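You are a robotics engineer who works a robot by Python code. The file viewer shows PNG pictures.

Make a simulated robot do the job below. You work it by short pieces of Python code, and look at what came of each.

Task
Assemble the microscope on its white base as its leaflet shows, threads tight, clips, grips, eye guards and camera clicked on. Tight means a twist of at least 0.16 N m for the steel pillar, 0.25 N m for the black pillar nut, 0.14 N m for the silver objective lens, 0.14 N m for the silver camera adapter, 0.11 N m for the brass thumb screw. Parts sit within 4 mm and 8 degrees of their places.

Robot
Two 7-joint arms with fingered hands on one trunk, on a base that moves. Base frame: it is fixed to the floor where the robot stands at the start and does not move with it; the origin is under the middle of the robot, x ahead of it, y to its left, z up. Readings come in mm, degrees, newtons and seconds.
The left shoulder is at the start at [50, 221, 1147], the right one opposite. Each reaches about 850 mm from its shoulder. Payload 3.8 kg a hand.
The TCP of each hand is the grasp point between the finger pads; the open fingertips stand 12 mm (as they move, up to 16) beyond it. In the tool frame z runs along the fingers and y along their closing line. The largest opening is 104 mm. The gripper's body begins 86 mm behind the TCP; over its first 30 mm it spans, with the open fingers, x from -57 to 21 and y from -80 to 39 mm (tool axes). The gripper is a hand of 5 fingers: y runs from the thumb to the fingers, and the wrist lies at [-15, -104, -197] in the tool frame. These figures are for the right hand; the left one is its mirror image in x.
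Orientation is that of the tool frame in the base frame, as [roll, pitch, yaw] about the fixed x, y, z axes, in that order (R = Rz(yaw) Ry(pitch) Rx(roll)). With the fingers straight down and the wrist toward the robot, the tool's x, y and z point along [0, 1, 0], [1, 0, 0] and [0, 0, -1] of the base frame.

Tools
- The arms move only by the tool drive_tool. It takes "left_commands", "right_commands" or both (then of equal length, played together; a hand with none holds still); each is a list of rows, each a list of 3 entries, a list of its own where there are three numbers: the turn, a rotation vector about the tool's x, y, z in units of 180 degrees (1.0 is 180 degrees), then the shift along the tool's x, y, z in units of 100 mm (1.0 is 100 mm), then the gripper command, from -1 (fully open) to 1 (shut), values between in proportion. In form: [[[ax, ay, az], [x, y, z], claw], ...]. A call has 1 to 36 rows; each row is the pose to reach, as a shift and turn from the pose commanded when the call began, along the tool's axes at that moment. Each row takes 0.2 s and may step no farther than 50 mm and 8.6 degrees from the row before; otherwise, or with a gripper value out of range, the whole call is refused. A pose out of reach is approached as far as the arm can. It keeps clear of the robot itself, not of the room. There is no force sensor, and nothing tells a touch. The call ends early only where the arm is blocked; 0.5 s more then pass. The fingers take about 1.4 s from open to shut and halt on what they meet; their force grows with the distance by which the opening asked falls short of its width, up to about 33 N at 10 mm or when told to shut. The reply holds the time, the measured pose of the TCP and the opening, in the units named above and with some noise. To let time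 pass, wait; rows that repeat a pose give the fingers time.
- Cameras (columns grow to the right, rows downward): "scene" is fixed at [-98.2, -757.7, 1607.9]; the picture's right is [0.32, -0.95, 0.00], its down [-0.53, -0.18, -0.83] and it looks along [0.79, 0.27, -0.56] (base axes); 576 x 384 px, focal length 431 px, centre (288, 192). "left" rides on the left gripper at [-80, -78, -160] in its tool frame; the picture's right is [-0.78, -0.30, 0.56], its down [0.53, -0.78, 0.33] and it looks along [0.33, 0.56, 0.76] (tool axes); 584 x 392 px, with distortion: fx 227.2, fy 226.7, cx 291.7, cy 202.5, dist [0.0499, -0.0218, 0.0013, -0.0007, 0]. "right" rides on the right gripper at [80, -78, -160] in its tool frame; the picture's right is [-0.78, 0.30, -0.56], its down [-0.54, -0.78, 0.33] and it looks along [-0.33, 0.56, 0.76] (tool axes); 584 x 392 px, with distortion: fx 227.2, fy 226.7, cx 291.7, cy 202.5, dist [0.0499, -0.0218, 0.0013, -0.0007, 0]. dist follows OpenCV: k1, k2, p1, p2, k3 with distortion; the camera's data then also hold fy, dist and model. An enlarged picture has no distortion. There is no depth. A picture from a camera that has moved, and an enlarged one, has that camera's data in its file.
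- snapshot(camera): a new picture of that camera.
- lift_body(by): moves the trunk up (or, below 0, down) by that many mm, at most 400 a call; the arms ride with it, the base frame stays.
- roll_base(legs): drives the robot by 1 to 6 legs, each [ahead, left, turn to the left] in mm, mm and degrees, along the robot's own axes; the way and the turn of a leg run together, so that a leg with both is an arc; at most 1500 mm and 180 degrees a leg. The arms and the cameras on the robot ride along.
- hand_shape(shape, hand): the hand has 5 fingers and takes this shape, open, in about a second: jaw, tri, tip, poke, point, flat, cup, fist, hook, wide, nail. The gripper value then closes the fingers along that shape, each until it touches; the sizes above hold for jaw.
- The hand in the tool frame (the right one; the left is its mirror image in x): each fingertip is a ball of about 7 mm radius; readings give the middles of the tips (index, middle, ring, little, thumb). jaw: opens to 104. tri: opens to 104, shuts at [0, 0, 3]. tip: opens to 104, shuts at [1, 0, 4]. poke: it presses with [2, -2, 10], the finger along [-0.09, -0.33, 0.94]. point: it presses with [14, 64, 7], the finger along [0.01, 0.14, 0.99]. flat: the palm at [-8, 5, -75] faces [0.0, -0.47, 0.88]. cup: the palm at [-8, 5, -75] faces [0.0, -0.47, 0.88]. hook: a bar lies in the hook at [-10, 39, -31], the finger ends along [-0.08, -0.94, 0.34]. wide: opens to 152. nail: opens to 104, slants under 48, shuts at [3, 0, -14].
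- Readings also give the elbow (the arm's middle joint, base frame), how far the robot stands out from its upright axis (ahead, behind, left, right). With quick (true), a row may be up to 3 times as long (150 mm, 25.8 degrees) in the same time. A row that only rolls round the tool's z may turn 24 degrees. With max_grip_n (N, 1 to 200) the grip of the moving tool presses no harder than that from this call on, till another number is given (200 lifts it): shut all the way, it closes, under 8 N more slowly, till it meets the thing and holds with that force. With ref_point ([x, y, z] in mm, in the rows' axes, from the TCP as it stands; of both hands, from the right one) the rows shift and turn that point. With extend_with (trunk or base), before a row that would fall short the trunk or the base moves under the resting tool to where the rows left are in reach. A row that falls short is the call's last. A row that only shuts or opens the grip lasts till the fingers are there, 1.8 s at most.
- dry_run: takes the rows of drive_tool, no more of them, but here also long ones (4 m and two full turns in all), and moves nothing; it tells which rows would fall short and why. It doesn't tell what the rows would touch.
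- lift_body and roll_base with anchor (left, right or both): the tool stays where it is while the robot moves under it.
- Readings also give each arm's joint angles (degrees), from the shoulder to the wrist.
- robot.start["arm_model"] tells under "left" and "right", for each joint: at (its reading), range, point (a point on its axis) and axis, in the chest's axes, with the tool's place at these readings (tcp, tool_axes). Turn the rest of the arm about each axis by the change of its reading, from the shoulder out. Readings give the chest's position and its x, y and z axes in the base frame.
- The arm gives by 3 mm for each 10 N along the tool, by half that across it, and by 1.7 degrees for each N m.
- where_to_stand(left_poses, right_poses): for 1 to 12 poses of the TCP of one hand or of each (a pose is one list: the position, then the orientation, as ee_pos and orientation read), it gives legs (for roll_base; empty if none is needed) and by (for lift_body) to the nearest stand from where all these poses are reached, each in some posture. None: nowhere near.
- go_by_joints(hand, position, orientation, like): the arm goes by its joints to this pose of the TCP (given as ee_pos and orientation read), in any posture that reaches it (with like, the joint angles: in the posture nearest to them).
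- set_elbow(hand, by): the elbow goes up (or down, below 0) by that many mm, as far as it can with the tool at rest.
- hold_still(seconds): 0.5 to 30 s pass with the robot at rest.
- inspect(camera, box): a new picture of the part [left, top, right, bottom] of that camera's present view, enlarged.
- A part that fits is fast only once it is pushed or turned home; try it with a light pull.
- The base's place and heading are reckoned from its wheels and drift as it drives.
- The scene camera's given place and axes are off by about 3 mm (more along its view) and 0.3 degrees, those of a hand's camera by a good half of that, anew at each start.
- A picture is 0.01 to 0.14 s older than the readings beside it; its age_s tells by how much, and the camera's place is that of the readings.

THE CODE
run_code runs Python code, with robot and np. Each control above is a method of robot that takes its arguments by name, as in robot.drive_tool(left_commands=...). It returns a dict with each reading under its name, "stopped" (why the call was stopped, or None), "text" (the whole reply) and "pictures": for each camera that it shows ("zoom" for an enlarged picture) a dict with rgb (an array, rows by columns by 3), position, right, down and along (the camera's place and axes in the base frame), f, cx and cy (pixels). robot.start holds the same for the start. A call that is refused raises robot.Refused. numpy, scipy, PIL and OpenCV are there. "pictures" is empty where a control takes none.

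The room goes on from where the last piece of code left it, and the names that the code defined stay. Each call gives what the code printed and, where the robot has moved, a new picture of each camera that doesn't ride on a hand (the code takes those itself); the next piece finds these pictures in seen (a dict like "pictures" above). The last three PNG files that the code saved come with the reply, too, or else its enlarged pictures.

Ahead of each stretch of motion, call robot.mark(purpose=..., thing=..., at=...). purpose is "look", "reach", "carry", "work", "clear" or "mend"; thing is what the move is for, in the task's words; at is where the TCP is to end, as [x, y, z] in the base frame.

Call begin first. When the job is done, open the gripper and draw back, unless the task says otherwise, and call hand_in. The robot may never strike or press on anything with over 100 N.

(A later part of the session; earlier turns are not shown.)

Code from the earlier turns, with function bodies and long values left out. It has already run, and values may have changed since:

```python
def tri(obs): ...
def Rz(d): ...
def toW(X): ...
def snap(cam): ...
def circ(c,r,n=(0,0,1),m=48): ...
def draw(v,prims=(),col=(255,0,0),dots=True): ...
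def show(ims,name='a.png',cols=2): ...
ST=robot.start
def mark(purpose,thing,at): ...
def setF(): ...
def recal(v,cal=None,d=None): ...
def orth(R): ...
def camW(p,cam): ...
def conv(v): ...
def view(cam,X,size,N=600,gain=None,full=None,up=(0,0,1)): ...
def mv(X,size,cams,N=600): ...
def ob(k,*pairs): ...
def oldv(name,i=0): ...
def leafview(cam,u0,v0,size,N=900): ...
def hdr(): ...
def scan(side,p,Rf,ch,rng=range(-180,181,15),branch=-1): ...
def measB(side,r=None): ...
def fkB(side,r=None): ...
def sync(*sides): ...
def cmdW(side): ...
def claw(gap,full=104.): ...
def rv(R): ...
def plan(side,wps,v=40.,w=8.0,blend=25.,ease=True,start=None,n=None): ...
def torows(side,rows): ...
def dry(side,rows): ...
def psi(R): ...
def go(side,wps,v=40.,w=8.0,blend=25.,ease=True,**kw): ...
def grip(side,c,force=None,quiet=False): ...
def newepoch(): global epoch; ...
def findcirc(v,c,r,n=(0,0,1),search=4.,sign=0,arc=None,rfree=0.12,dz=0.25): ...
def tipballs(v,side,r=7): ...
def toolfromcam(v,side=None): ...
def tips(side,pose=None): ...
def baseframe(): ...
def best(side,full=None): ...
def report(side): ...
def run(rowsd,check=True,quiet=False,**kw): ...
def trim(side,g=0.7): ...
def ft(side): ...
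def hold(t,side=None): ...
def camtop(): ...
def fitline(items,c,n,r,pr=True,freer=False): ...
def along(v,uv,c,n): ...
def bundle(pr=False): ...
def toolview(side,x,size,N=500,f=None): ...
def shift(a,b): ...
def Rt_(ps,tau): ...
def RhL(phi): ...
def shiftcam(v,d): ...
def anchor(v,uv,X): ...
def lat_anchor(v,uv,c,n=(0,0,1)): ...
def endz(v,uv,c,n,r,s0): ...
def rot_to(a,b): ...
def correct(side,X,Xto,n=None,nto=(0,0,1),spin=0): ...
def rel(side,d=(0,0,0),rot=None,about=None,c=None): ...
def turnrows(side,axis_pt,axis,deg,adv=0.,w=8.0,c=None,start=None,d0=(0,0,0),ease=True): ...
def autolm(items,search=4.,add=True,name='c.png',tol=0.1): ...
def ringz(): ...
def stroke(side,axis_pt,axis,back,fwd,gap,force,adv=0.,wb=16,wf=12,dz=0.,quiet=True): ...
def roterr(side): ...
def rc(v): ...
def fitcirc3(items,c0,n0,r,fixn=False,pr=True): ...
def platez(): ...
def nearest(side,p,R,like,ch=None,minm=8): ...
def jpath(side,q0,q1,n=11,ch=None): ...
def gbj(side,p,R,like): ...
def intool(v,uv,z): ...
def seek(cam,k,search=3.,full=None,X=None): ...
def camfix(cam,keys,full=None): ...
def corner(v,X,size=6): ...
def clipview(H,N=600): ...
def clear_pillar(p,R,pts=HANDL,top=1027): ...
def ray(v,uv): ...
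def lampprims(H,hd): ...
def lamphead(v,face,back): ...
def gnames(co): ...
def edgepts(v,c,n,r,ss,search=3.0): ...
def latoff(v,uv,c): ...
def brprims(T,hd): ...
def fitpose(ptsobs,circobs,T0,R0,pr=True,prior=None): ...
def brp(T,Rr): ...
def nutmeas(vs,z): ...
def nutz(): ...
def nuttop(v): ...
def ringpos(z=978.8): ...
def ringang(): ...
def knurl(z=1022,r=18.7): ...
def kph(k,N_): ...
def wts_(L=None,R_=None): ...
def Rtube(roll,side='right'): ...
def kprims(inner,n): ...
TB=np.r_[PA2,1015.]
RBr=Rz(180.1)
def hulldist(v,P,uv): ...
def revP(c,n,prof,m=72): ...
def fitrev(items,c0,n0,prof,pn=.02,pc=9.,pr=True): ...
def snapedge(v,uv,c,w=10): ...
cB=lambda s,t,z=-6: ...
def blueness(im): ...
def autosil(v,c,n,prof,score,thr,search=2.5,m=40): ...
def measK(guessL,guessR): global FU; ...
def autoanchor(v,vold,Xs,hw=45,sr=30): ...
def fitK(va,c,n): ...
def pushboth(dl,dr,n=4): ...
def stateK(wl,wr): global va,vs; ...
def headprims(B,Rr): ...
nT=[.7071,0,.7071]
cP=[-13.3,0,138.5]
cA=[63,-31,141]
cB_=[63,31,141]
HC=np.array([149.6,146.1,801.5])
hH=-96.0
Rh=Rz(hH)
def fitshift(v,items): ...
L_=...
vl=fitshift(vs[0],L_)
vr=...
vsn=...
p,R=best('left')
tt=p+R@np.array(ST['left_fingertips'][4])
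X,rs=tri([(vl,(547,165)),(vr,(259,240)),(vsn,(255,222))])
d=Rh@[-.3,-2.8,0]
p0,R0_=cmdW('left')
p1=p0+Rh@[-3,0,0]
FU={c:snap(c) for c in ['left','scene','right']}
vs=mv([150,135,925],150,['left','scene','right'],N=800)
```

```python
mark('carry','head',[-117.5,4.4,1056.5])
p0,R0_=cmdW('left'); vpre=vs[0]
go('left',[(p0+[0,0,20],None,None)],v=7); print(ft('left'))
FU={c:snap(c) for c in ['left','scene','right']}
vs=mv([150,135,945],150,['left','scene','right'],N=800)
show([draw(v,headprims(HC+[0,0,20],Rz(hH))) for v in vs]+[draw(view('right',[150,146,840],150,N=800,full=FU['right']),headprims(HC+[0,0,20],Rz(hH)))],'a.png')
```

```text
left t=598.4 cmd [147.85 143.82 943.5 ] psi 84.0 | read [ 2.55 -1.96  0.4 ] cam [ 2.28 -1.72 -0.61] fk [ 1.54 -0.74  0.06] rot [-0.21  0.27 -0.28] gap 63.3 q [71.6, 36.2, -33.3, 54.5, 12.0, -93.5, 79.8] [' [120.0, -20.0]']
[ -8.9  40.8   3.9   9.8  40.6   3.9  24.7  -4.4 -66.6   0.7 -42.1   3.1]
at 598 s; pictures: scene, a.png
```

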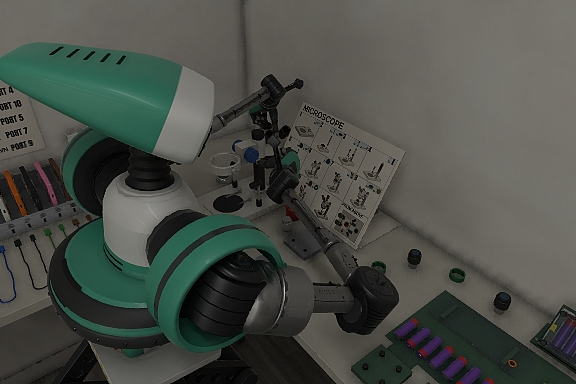

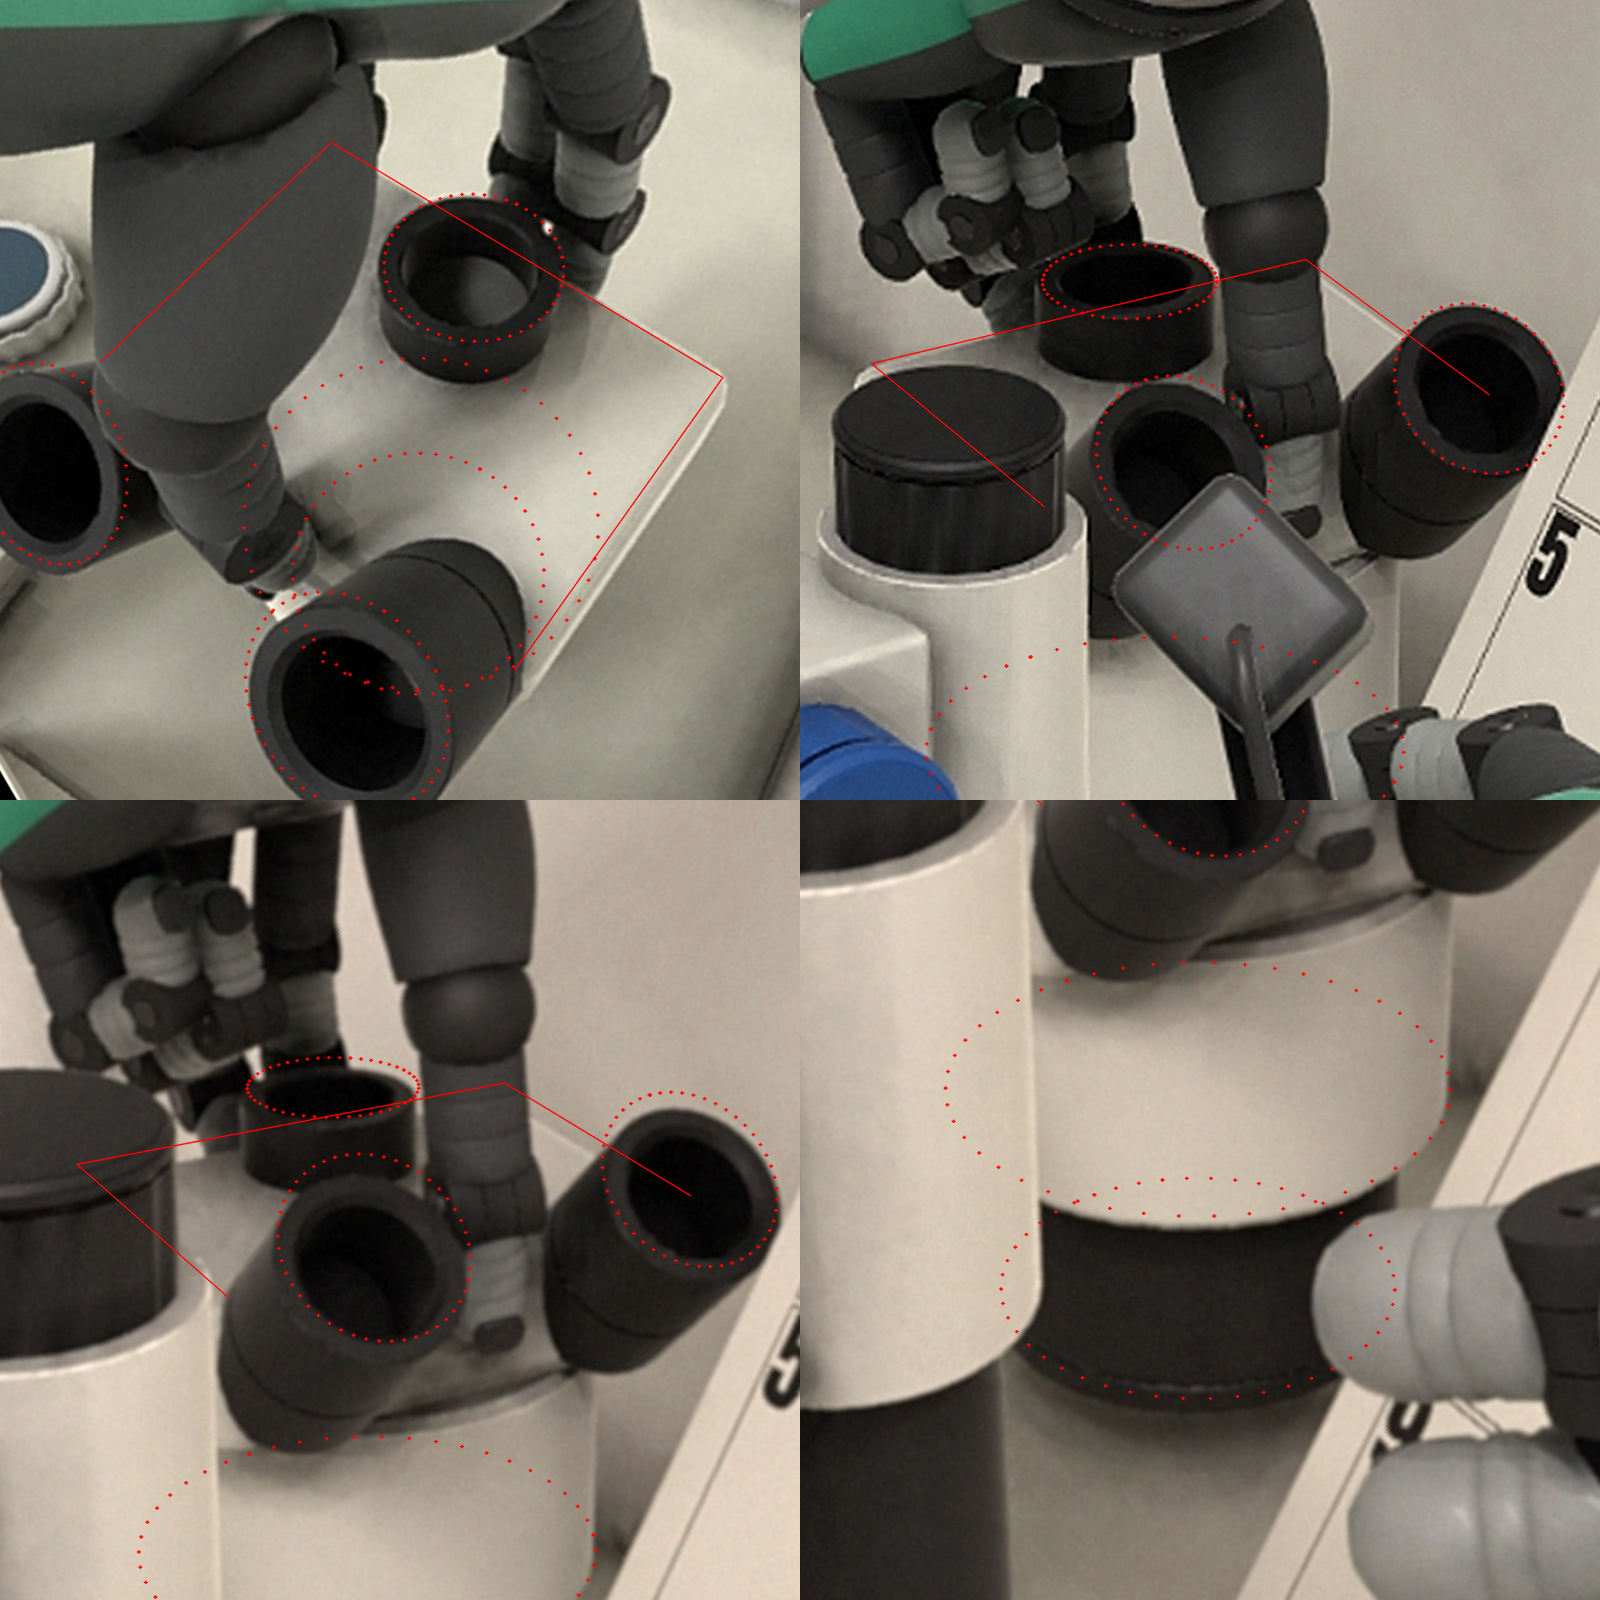

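```python
p0,R0_=cmdW('left'); pa,Ra=best('left')
offH=Rh.T@(pa-(HC+[-1,0,19.3])); print('tcp in head frame',offH)
RC=np.array([-111.7,4.4,979.]); Rend=Rt_(0.3,8); pend=RC+[0,0,10]+Rz(180.1)@offH
rows=plan('left',[([140,150,1010],Rt_(78,8),None),([20,150,1120],Rt_(40,8),None),([pend[0]-4,95,1125],Rt_(10,8),None),([pend[0],pend[1],1122],Rend,None),(pend,Rend,None)],v=[25,35,35,25,8],w=7,blend=40)
print(len(rows),dry('left',rows),pend)
for p,R,c in rows: 
    b_=p-Rz(psi(R)+180)@offH; print(b_.round(),round(psi(R)),end=' | ')
```

```text
tcp in head frame [  4.04   1.86 122.32]
19 every row is in reach
left fingertips at the last pose, as now bent (base frame): [[910.0, -261.0, 1108.0], [920.0, -246.0, 1106.0], [896.0, -200.0, 1173.0], [902.0, -188.0, 1176.0], [846.0, -208.0, 1108.0]] [-115.73    2.54 1111.32]
[146. 149. 829.] 83 | [143. 151. 852.] 81 | [138. 153. 876.] 79 | [125. 154. 899.] 74 | [106. 154. 919.] 67 | [ 84. 154. 939.] 60 | [ 63. 154. 959.] 53 | [ 41. 154. 979.] 46 | [ 17. 150. 993.] 39 | [-14. 140. 999.] 32 | [ -46.  126. 1000.] 25 | [ -78.  113. 1001.] 18 | [-103.   96. 1002.] 11 | [-113.   76. 1002.] 8 | [-114.   52. 1001.] 5 | [-113.   29. 1000.] 3 | [-112.   12.  998.] 0 | [-112.    4.  992.] 0 | [-112.    4.  989.] 0 |
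at 598 s; pictures: scene
```

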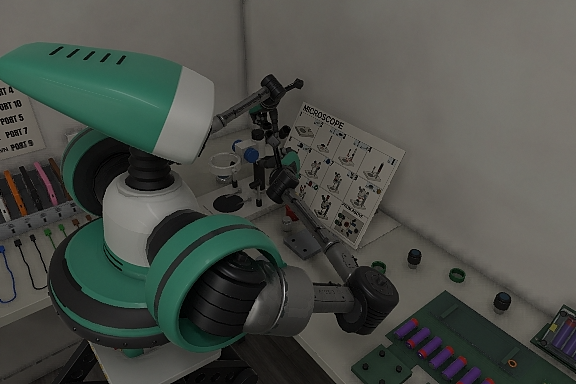

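```python
run({'left':rows}); print(ft('left'))
FU={c:snap(c) for c in ['left','scene','right']}
pa,Ra=best('left'); Bh=pa-Rz(180.1)@offH; print(Bh)
vs=mv([-112,4,1010],190,['left','scene','right'],N=900)
ringp=[circ(RC,47,[0,0,1]),circ(RC,38,[0,0,1])]
def dd(v):
    q=dict(v); q['rgb']=draw(v,ringp,(0,200,255)); return draw(q,headprims(Bh,Rz(180.1)))
show([dd(v) for v in vs[1:]],'a.png'); show([dd(vs[0])],'b.png')
```

```text
left t=602.6 cmd [-115.73    2.54 1111.32] psi 0.3 | read [3.07 0.38 1.28] cam [2.05 0.56 0.88] fk [2.88 1.08 1.32] rot [-0.2  -0.02  0.09] gap 65.1 q [15.2, 68.3, 35.7, 125.9, 83.2, -101.2, 28.2] [' [100.0, -160.0]']
[ -8.9  40.2   4.6   9.3  40.    3.7  24.7  -4.4 -66.6   0.8 -43.7   3.2]
[-109.46    4.93  989.95]
at 603 s; pictures: scene, a.png, b.png
```

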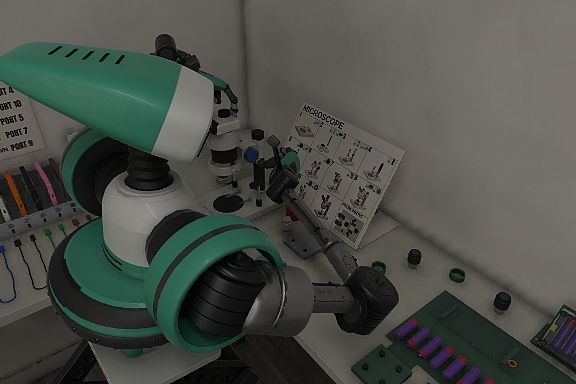

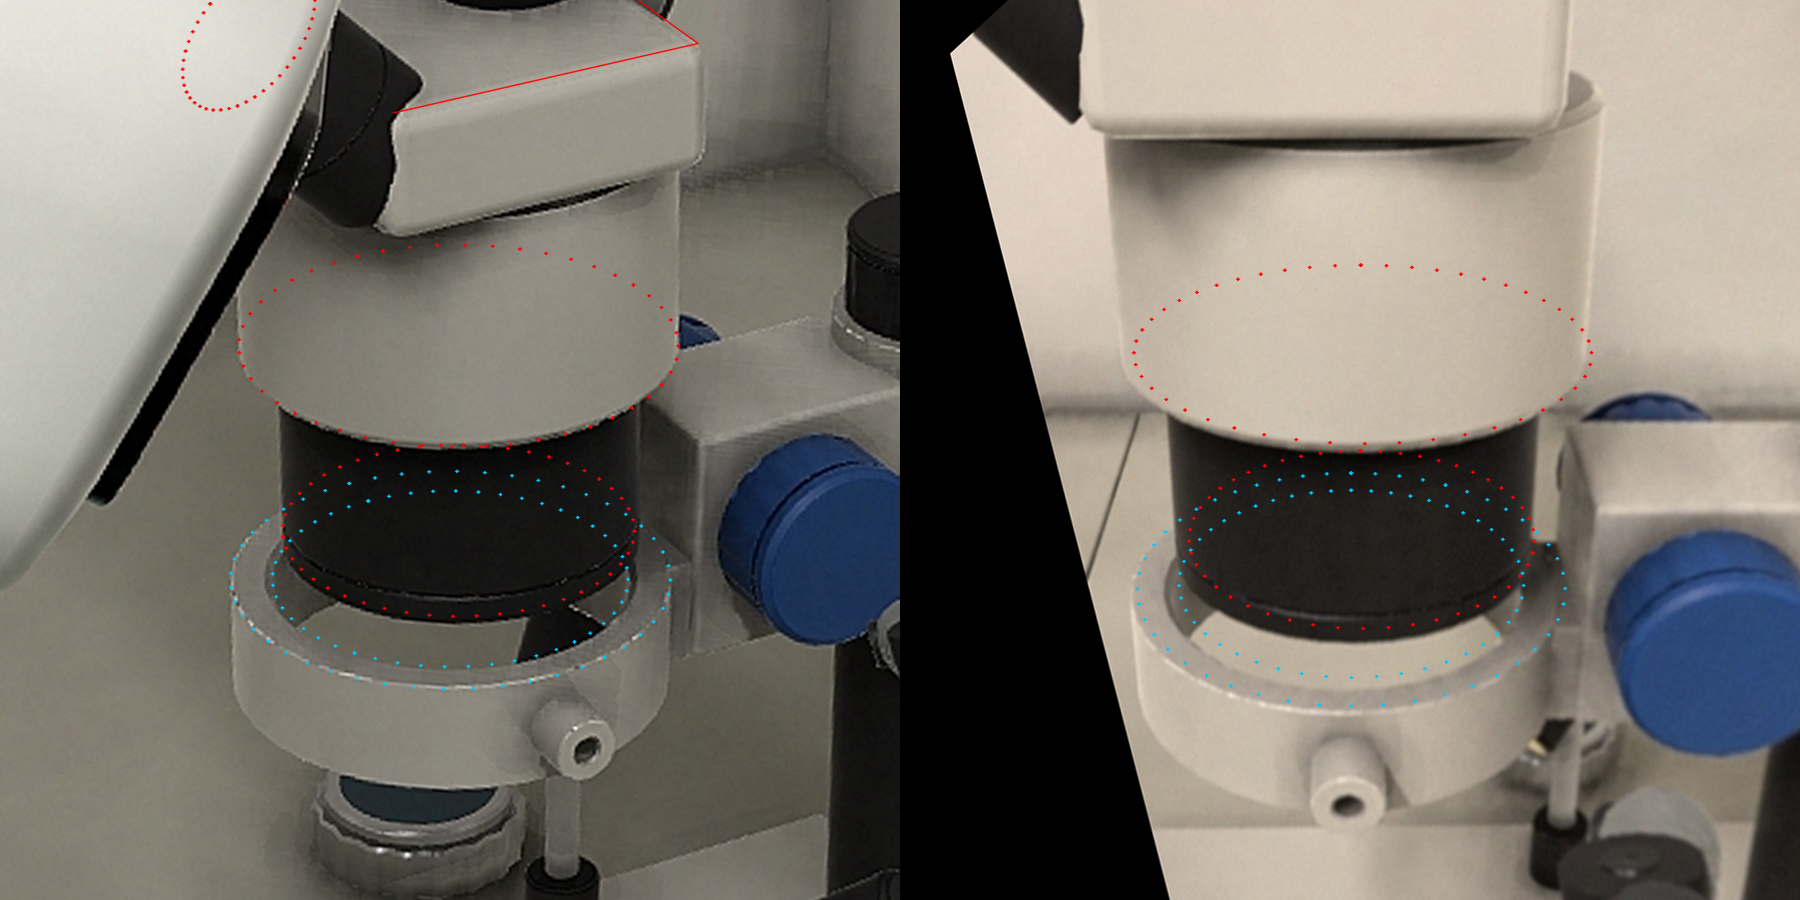

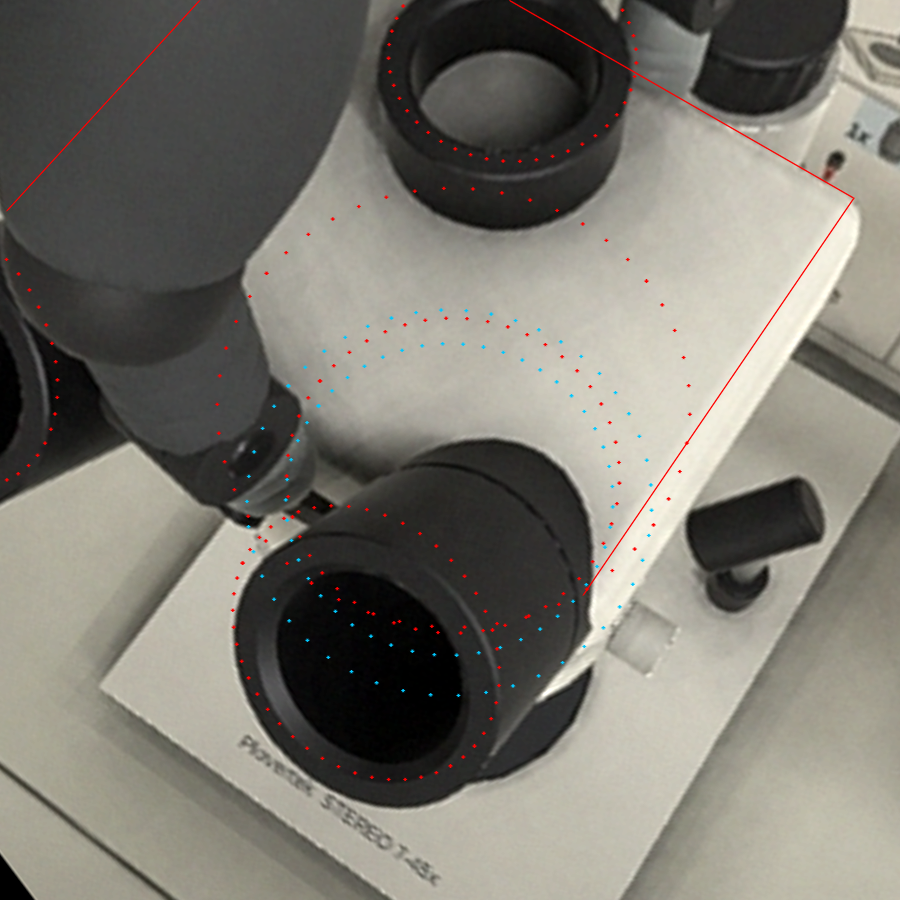

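```python
def lat_(v,uv,c,n=(0,0,1)):
    """signed lateral offset (to the picture's right) of the ray through uv from the line c,n"""
    o,d=ray(v,uv); m=np.cross(d,n); m/=np.linalg.norm(m); m*=np.sign(m@v['right']); return (o-np.array(c))@m
def axoff(v,c,r,ss,n=(0,0,1),search=3.5):
    out=[]
    for s in ss:
        e=edgepts(v,c,n,r,[(s,-1),(s,1)],search); out.append([lat_(v,u,c,n) for _,u in e])
    return np.array(out)
c0=np.array([-111.7,4.4,0])
for v in vs[1:]:
    print(v['cam'], 'az',np.degrees(np.arctan2(*(c0-v['position'])[1::-1])).round(1))
    for nm,r_,ss,cc in [('ring',47,[960,965,970,975],c0),('black',37.5,[996,1002,1008,1014],c0+[1,0,0]),('body',46,[1040,1050,1060,1070,1080],c0+[1,0,0])]:
        o=axoff(v,cc,r_,ss)+(cc-c0)@v['right']; print(nm,[ (s,a.round(1),b.round(1)) for s,(a,b) in zip(ss,o.round(1))] if False else o.round(1).tolist())
```

```text
scene az 61.8
ring [[-47.0, 47.3], [-47.1, 47.1], [-44.2, 47.0], [-45.8, 47.2]]
black [[-35.5, 39.9], [-35.6, 39.4], [-35.8, 39.5], [-35.9, 40.0]]
body [[-48.5, 47.7], [-43.3, 47.5], [-43.7, 47.3], [-44.9, 47.4], [-42.0, 50.2]]
right az 89.9
ring [[-48.7, 45.2], [-48.9, 43.2], [-48.0, 45.3], [-47.6, 48.3]]
black [[-38.1, 38.8], [-37.9, 38.7], [-38.1, 38.7], [-38.1, 38.6]]
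body [[-45.5, 46.0], [-45.8, 46.0], [-46.0, 46.0], [-46.1, 45.9], [-47.2, 45.8]]
at 603 s; pictures: none, as the robot has not moved
```

```python
mark('work','head',[-117.5,4.4,1056.5])
Xh=np.array([-109.65,4.2,988.5]); p1,R1=correct('left',Xh,[-111.9,4.4,980.5],n=[-.005,0,1])
go('left',[(p1,R1,None)],v=5); print(ft('left'))
def headoff(z0,ringref=True):
    FU.update({c:snap(c) for c in ['scene','right']}); vv=mv([-112,4,1000],170,['scene','right'],N=900); out=[]
    for v in vv:
        o=axoff(v,c0,47,[958,962,966],search=3); print(v['cam'],'ring',o.round(1).tolist())
        o=axoff(v,c0,37.9,[z0+12,z0+20,z0+26],search=3.5); print('  black',o.round(1).tolist())
        o=axoff(v,c0,46,[z0+52,z0+62,z0+72,z0+82],search=3); print('  body',o.round(1).tolist())
    show([draw(v,headprims(c0+[0,0,z0],Rz(180.1))) for v in vv],'a.png'); return vv
vv=headoff(980.5)
```

```text
left t=603.6 cmd [-117.37    2.74 1103.34] psi 0.3 | read [ 2.07 -0.38  1.56] cam [ 1.92 -0.62  2.26] fk [2.99 0.32 1.83] rot [-0.02  0.17 -0.36] gap 65.1 q [14.3, 67.1, 36.0, 126.5, 82.6, -101.6, 27.5] [' [100.0, -160.0]']
[ -8.9  40.2   4.6   9.3  40.    3.7  24.7  -4.4 -66.6  -0.8 -42.7   3. ]
scene ring [[-46.9, 47.0], [-46.8, 47.3], [-46.9, 47.0]]
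  black [[-37.2, 38.0], [-37.5, 38.6], [-37.4, 38.7]]
  body [[-45.8, 46.5], [-47.2, 46.2], [-47.3, 46.4], [-43.2, 46.2]]
right ring [[-43.4, 45.3], [-48.7, 43.9], [-47.8, 44.7]]
  black [[-40.6, 36.7], [-40.6, 36.7], [-40.4, 36.7]]
  body [[-47.9, 45.3], [-48.0, 45.3], [-48.0, 44.3], [-48.0, 44.3]]
at 604 s; pictures: scene, a.png
```

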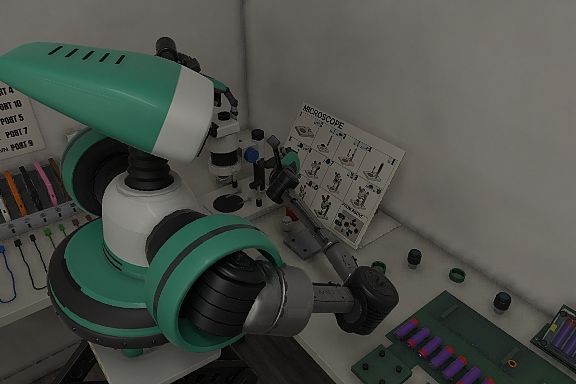

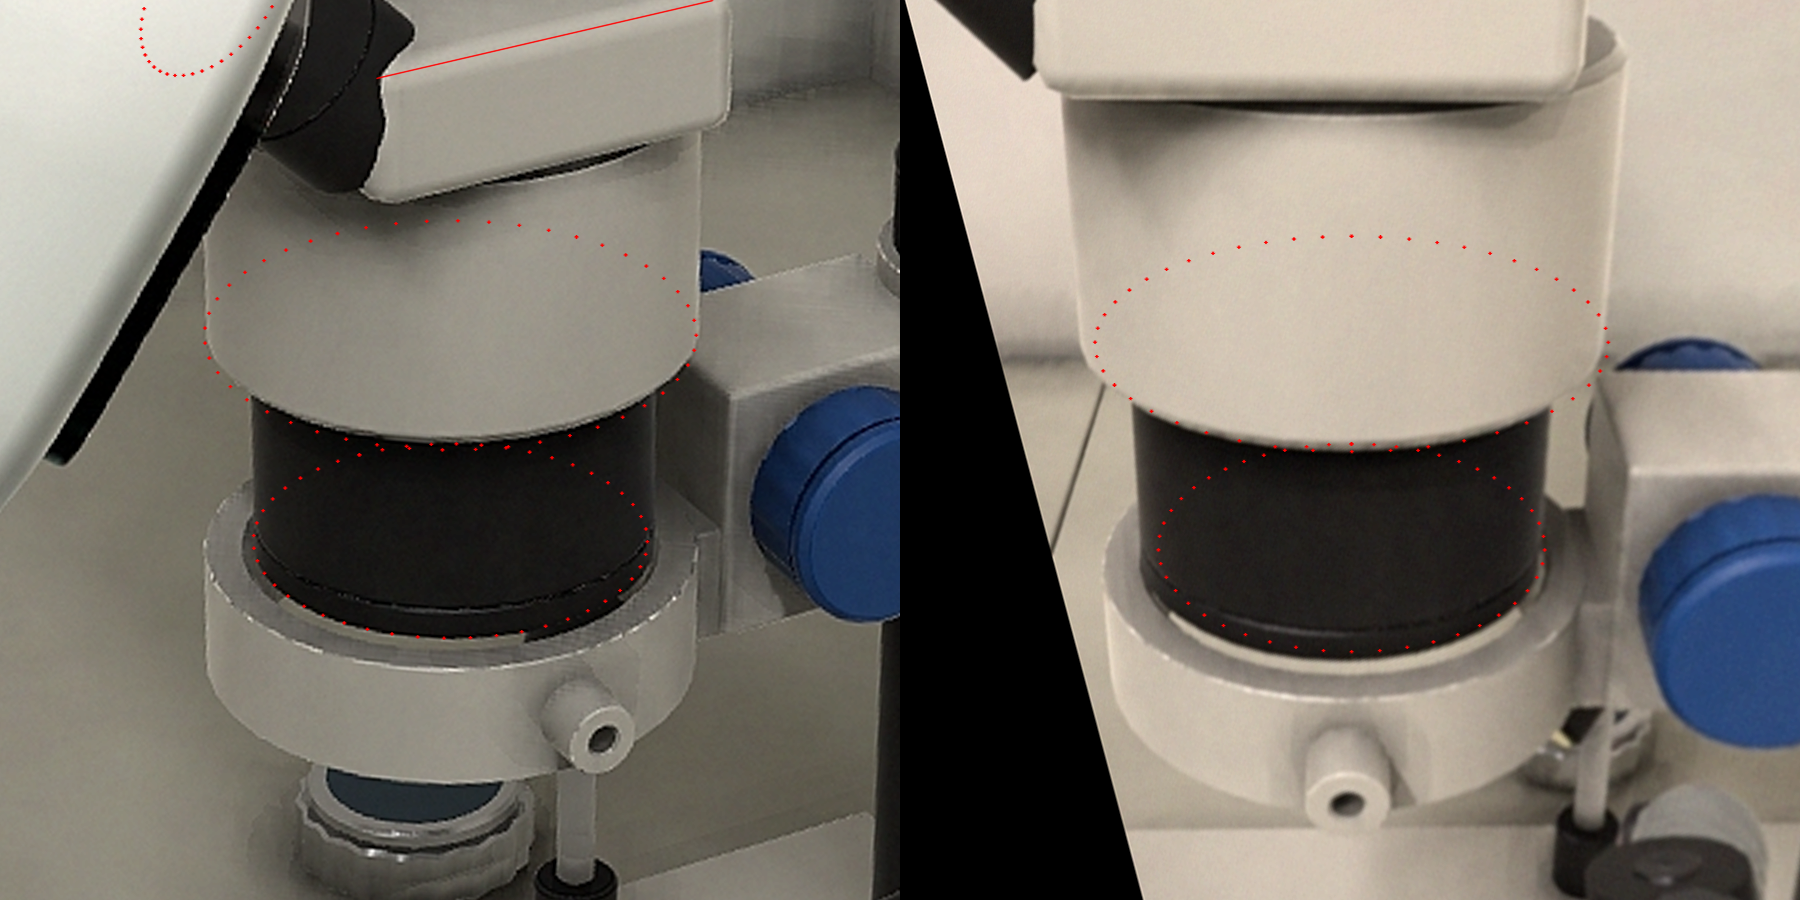

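```python
p0,R0_=cmdW('left')
go('left',[(p0+[0.1,1.0,-2],None,None),(p0+[0.1,1.0,-15],None,None)],v=4,blend=1); print(ft('left'))
vv=headoff(966)
```

```text
left t=605.2 cmd [-117.27    3.74 1088.34] psi 0.3 | read [ 2.06 -0.6  -1.74] cam [ 2.38 -2.15 -0.4 ] fk [ 1.82 -0.77 -0.94] rot [ 0.01  0.15 -0.41] gap 64.3 q [11.9, 63.9, 36.7, 128.0, 79.9, -101.5, 26.2] [' [110.0, -160.0]']
[ -7.6  40.3   4.    9.3  40.    3.7  24.7  -4.4 -66.6  -0.8 -42.7   3. ]
scene ring [[-45.3, 49.1], [-45.3, 49.0], [-45.4, 48.9]]
  black [[-37.8, 39.7], [-41.3, 38.5], [-34.5, 35.3]]
  body [[-45.1, 47.0], [-45.5, 46.8], [-45.5, 46.6], [-44.4, 45.7]]
right ring [[-46.1, 44.7], [-48.1, 46.4], [-48.7, 47.2]]
  black [[-40.6, 37.5], [-39.8, 39.1], [-39.1, 38.9]]
  body [[-48.1, 45.7], [-47.9, 45.6], [-47.6, 44.8], [-47.8, 44.7]]
at 605 s; pictures: scene, a.png
```

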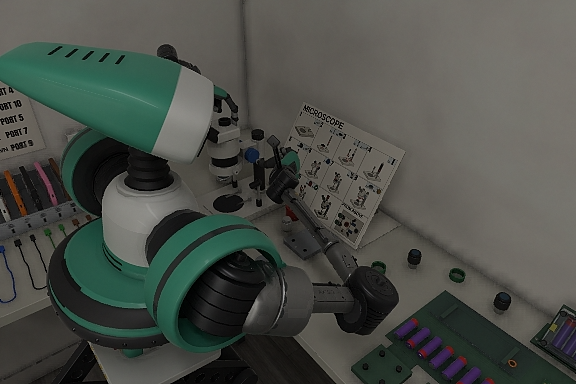

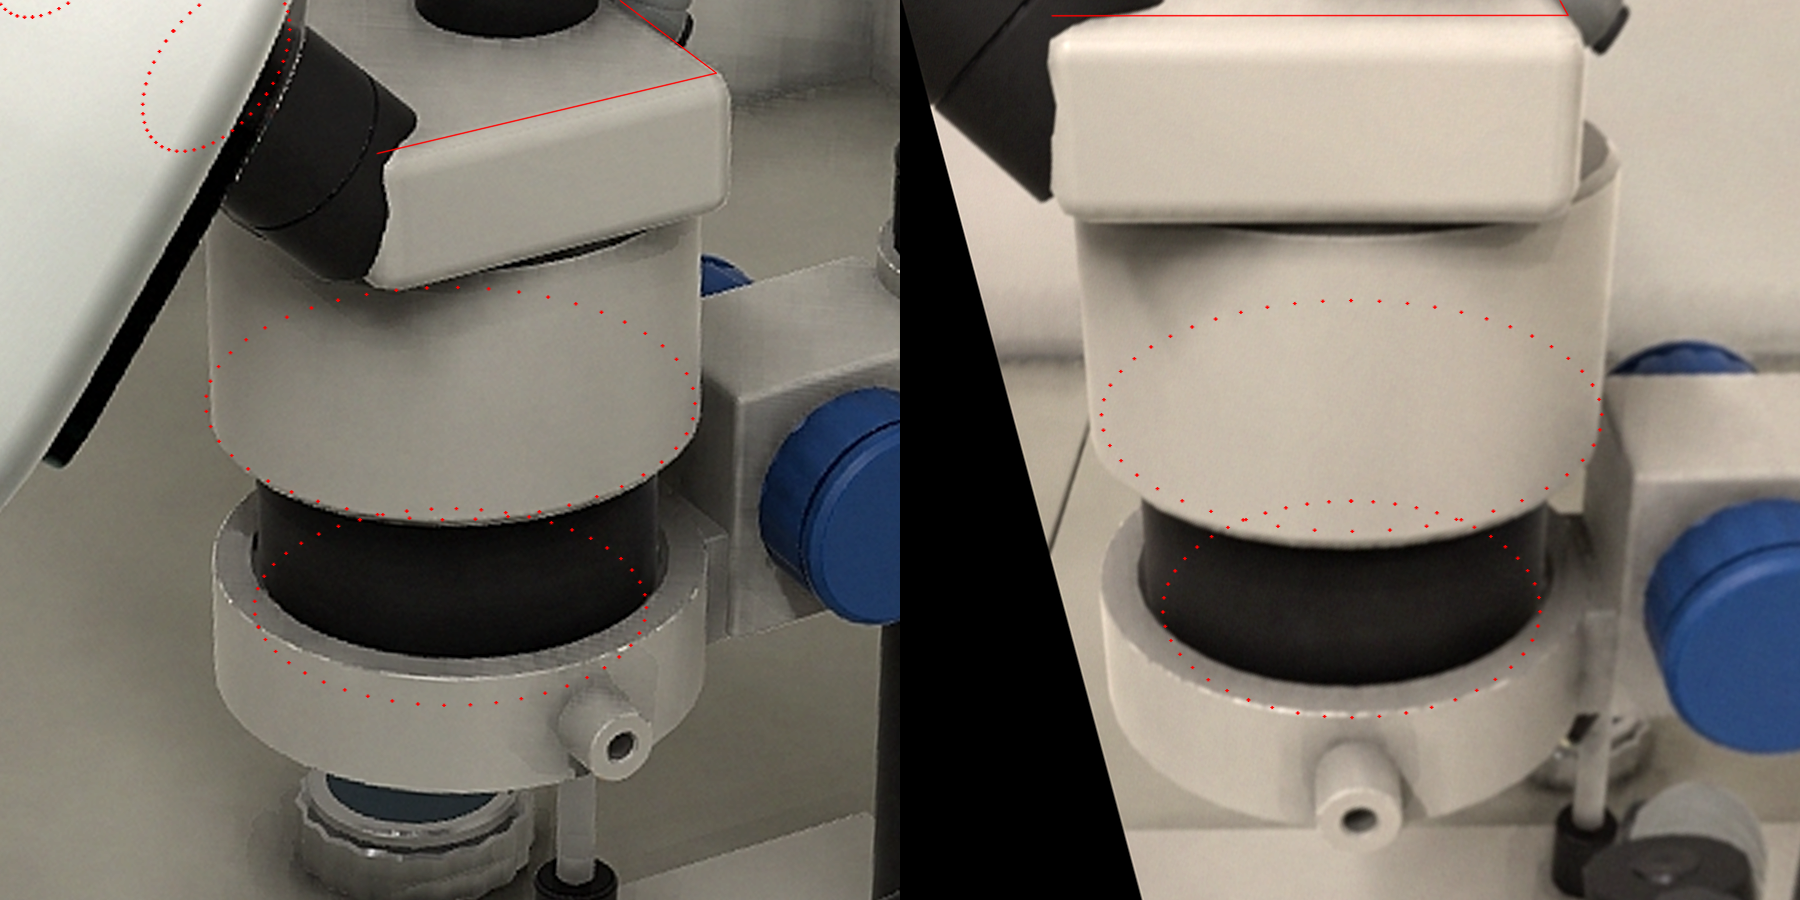

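```python
FU={c:snap(c) for c in ['left','scene','right']}
v1=view('scene',[-112,0,985],110,N=900,full=FU['scene'],gain=3.0); v2=view('right',[-112,0,985],110,N=900,full=FU['right'],gain=2.6)
v3=view('scene',[-30,4,1000],200,N=900,full=FU['scene']); v4=view('right',[-30,4,1000],200,N=900,full=FU['right'])
show([v1,v2],'a.png'); show([draw(v,brp(TB,RBr)) for v in (v3,v4)],'b.png'); show([FU['left'],FU['right']],'c.png')
print(toW(ST['left_elbow']),toW(ST['right_elbow']),ST['text'][:1500])
```

```text
[-423.79  125.96 1038.6 ] [-192.23 -632.33 1007.7 ] t: 605.2
left_ee_pos: [879.7, -228.5, 1086.6]
left_orientation: [-179.5, 8.0, 56.3]
left_finger_gap: 64.3
left_shape: tri
left_fingertips: [[-7.6, 40.3, 4.0], [9.3, 40.0, 3.7], [24.7, -4.4, -66.6], [36.4, -6.4, -71.0], [-0.8, -42.7, 3.0]]
left_joint angles: [11.9, 63.9, 36.7, 128.0, 79.9, -101.5, 26.2]
left_elbow: [690.7, 44.6, 1038.6]
right_ee_pos: [879.2, -373.1, 1015.3]
right_orientation: [179.8, -72.1, 57.6]
right_finger_gap: 52.4
right_shape: tri
right_fingertips: [[9.1, 34.0, 3.6], [-8.5, 34.4, 4.1], [-25.0, -6.5, -55.3], [-36.1, -7.8, -62.1], [0.4, -34.3, 4.1]]
right_joint angles: [66.1, 15.9, -75.7, 106.5, 10.1, -41.2, 130.9]
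right_elbow: [463.8, -715.1, 1007.7]
left joints allow a turn about the tool's z of: [110.0, -160.0]
trunk travel left (down, up): [-228.0, 228.0]
robot x, y, heading: [358.5, -321.6, -32.7]
stands out: [533.0, 353.0, 565.0, 329.0]
chest position: [367.3, -328.2, 1155.9]
chest axes: [[0.835, -0.5328, -0.1374], [0.5378, 0.8431, -0.001], [0.1164, -0.0731, 0.9905]]
at 605 s; pictures: a.png, b.png, c.png
```

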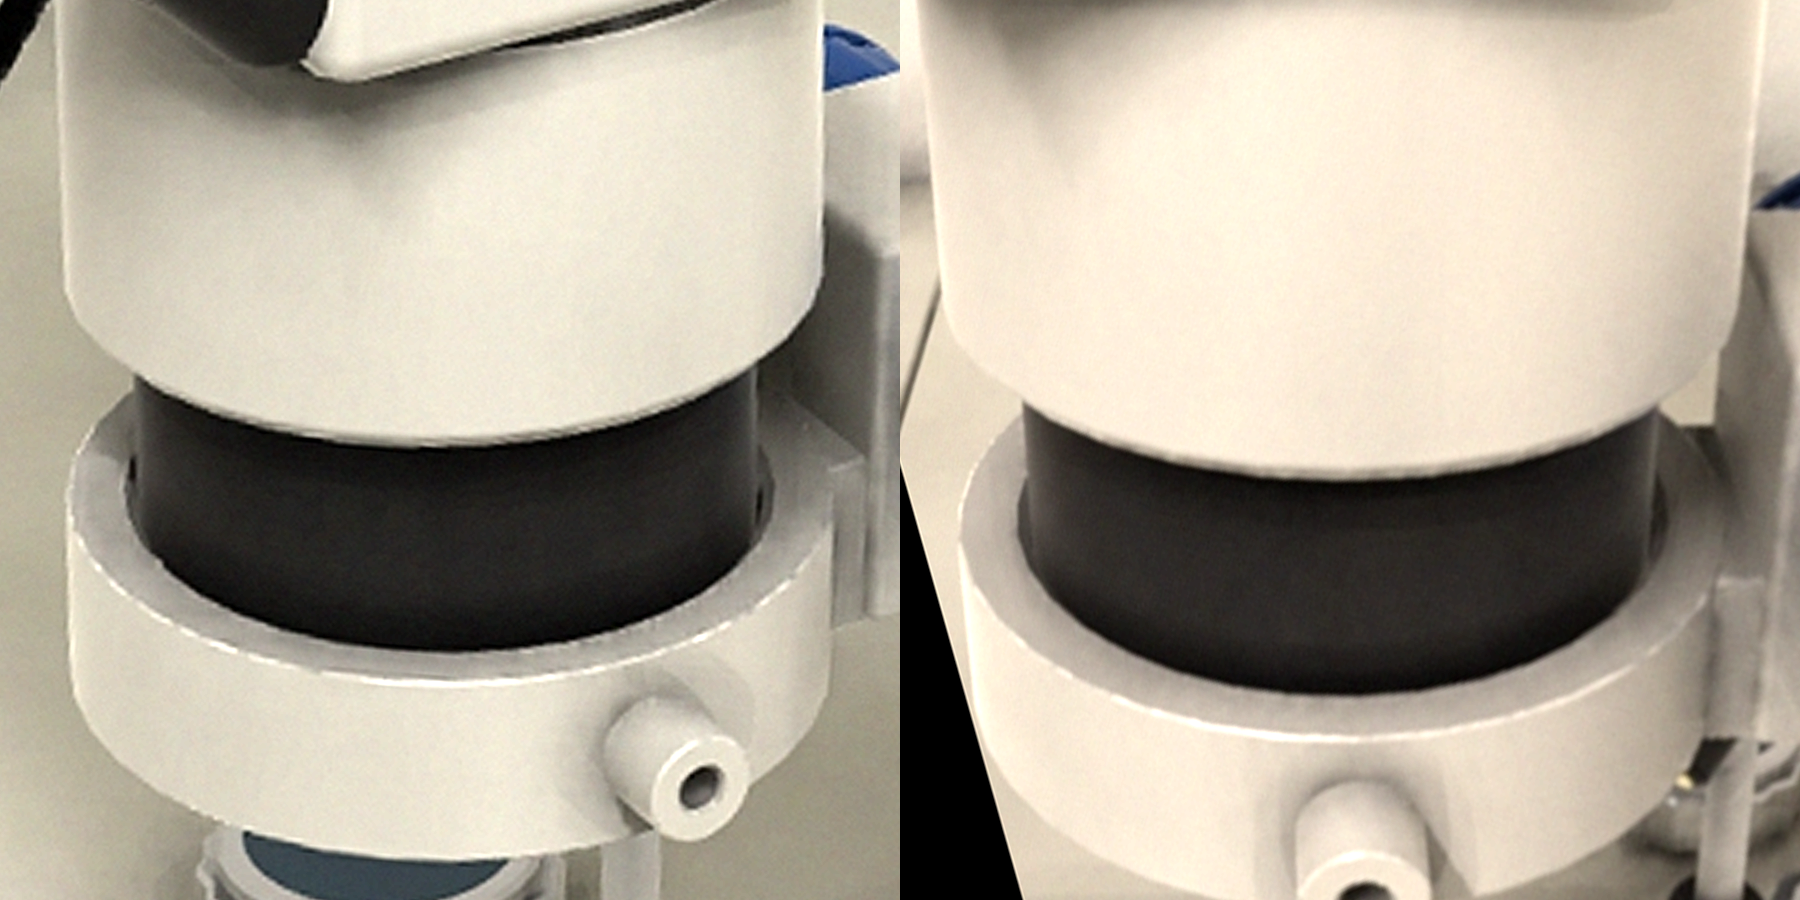

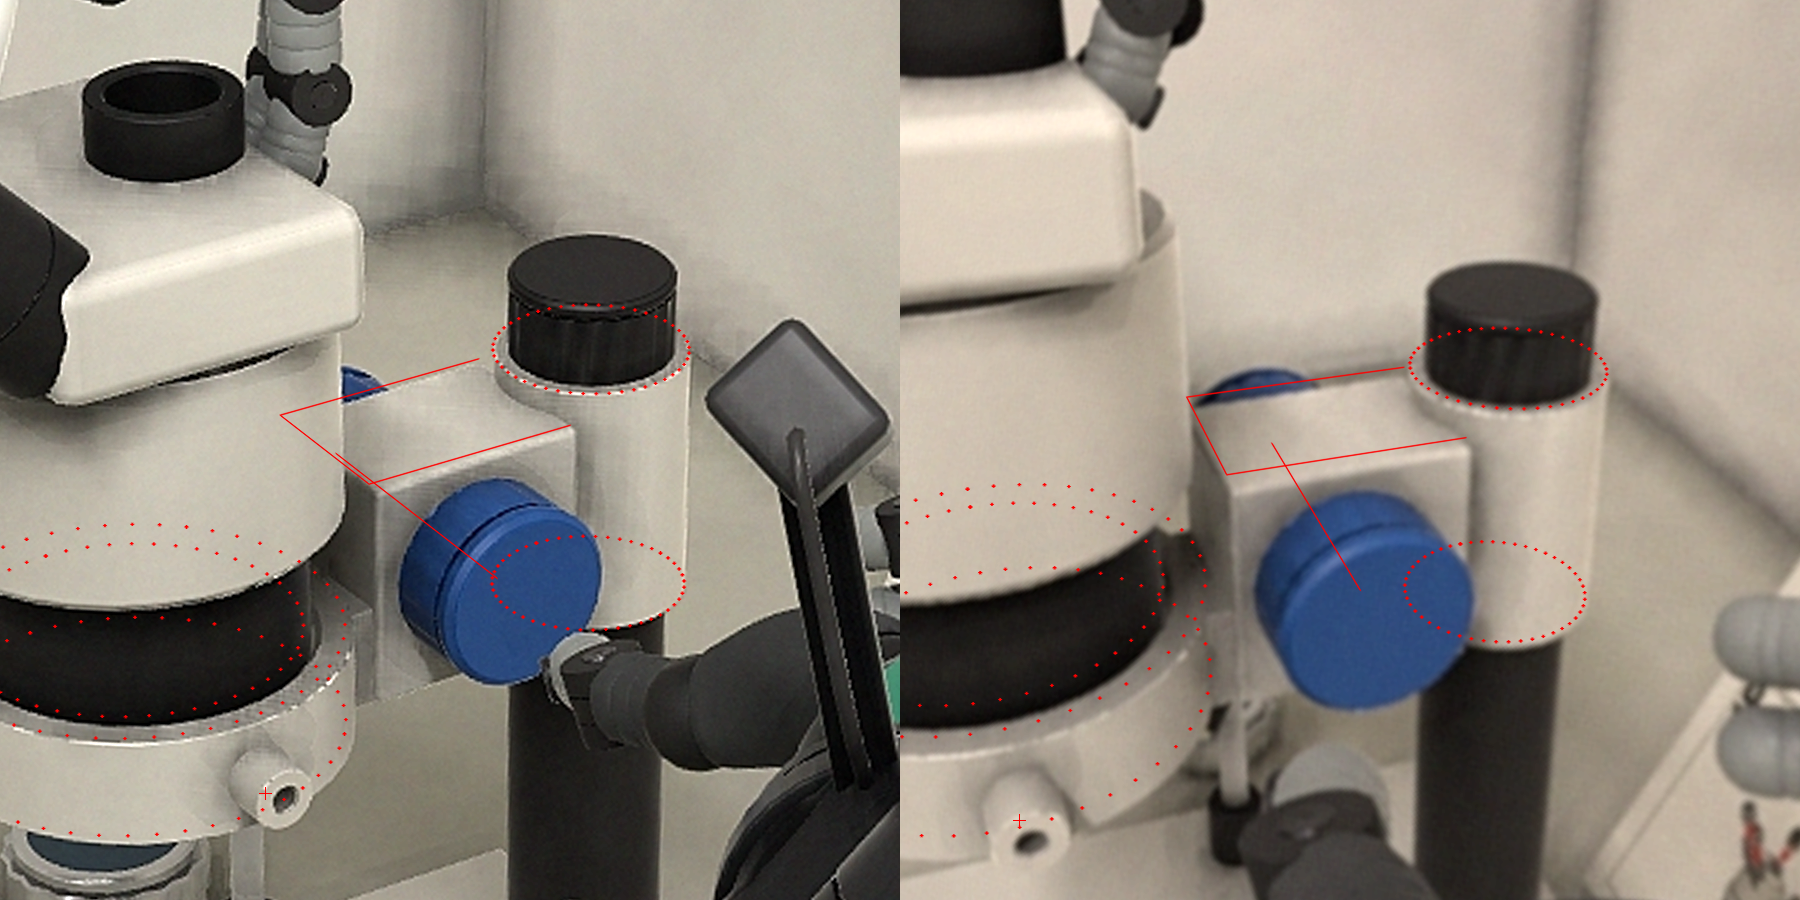

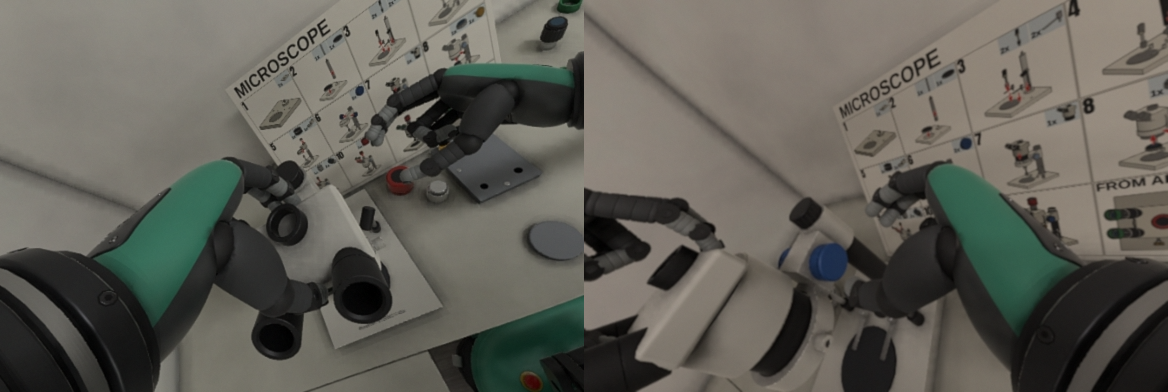

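```python
p0,R0_=cmdW('left')
go('left',[(p0+[0,3.0,-18],None,None)],v=4,blend=1); print(ft('left'))
vv=headoff(947)
```

```text
left t=607.7 cmd [-117.27    6.74 1070.34] psi 0.3 | read [ 3.06 -0.77 -0.44] cam [ 2.71 -1.05 -0.11] fk [ 1.86 -1.21  0.58] rot [ 0.08  0.04 -0.43] gap 64.3 q [9.2, 60.4, 37.8, 129.0, 77.0, -101.2, 24.0] [' [110.0, -160.0]']
[ -7.6  40.3   4.    9.3  40.    3.7  24.7  -4.4 -66.6  -0.8 -42.7   3. ]
scene ring [[-46.1, 47.9], [-46.3, 47.8], [-46.4, 48.0]]
  black [[-34.4, 35.6], [-34.7, 35.5], [-38.3, 39.6]]
  body [[-46.0, 46.0], [-46.2, 45.8], [-46.4, 45.5], [-45.8, 45.3]]
right ring [[-48.8, 43.3], [-46.2, 45.8], [-47.6, 46.1]]
  black [[-35.5, 34.1], [-40.5, 38.6], [-40.7, 39.7]]
  body [[-47.2, 45.3], [-47.0, 45.5], [-47.1, 45.4], [-46.8, 44.5]]
at 608 s; pictures: scene, a.png
```

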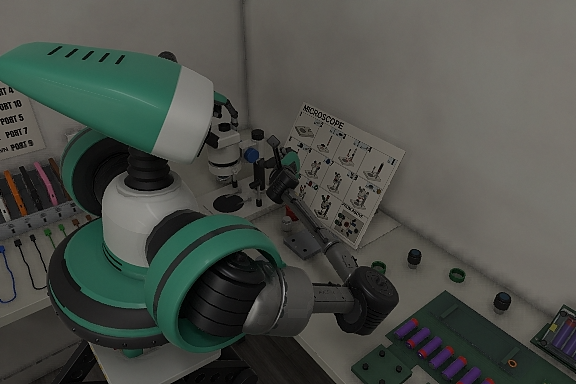

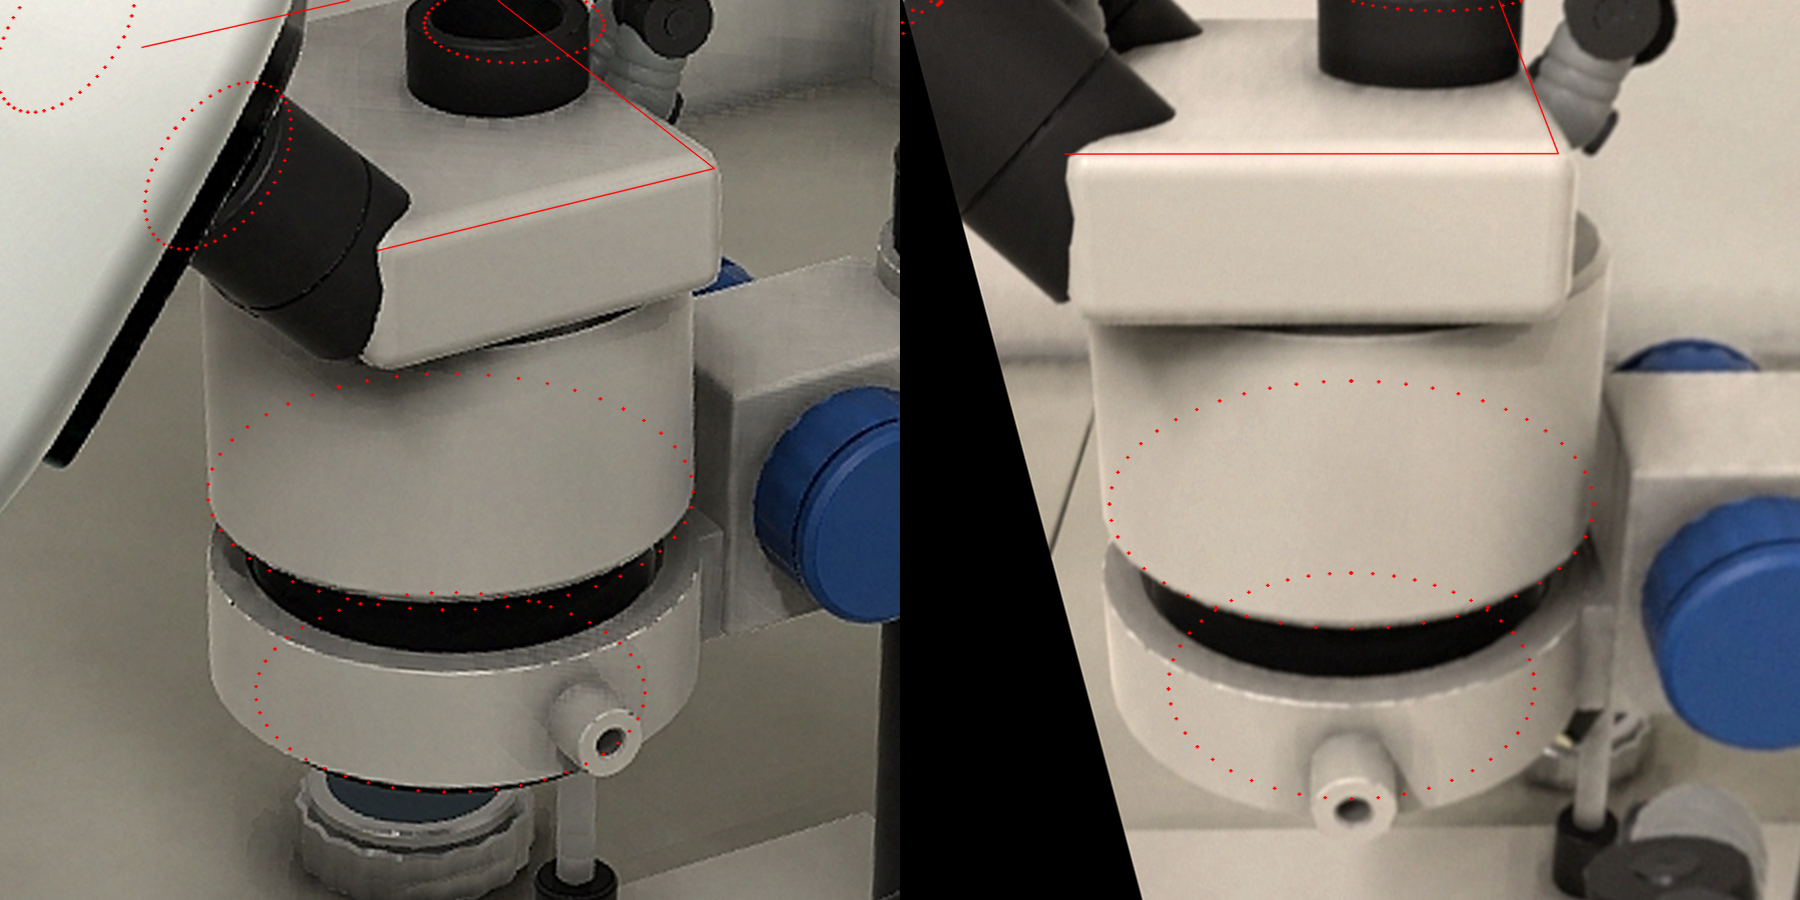

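```python
p0,R0_=cmdW('left')
go('left',[(p0+[-0.3,0.5,-15],Rz(-.7)@R0_,None)],v=4,blend=1); print(ft('left'))
vv=headoff(934.5)
```

```text
left t=609.2 cmd [-117.57    7.24 1055.34] psi -0.4 | read [ 2.77 -2.02  3.06] cam [ 3.25 -2.    4.58] fk [ 1.96 -0.73  4.18] rot [ 0.07 -0.21 -0.21] gap 64.5 q [7.5, 58.2, 38.3, 129.7, 75.5, -100.6, 22.3] [' [110.0, -170.0]']
[ -9.3  39.9   4.3   9.3  40.    3.7  24.7  -4.4 -66.6  -0.8 -42.7   3. ]
scene ring [[-47.7, 46.2], [-47.8, 46.1], [-47.7, 46.0]]
  black [[-35.2, 34.6], [-38.5, 34.7], [-34.4, 34.4]]
  body [[-47.2, 44.7], [-47.2, 44.8], [-47.2, 44.6], [-47.2, 44.6]]
right ring [[-46.9, 45.9], [-46.8, 46.0], [-44.7, 43.3]]
  black [[-38.4, 40.0], [-37.2, 36.6], [-38.7, 39.2]]
  body [[-45.5, 43.3], [-45.8, 43.2], [-46.1, 46.0], [-45.3, 46.0]]
at 609 s; pictures: scene, a.png
```

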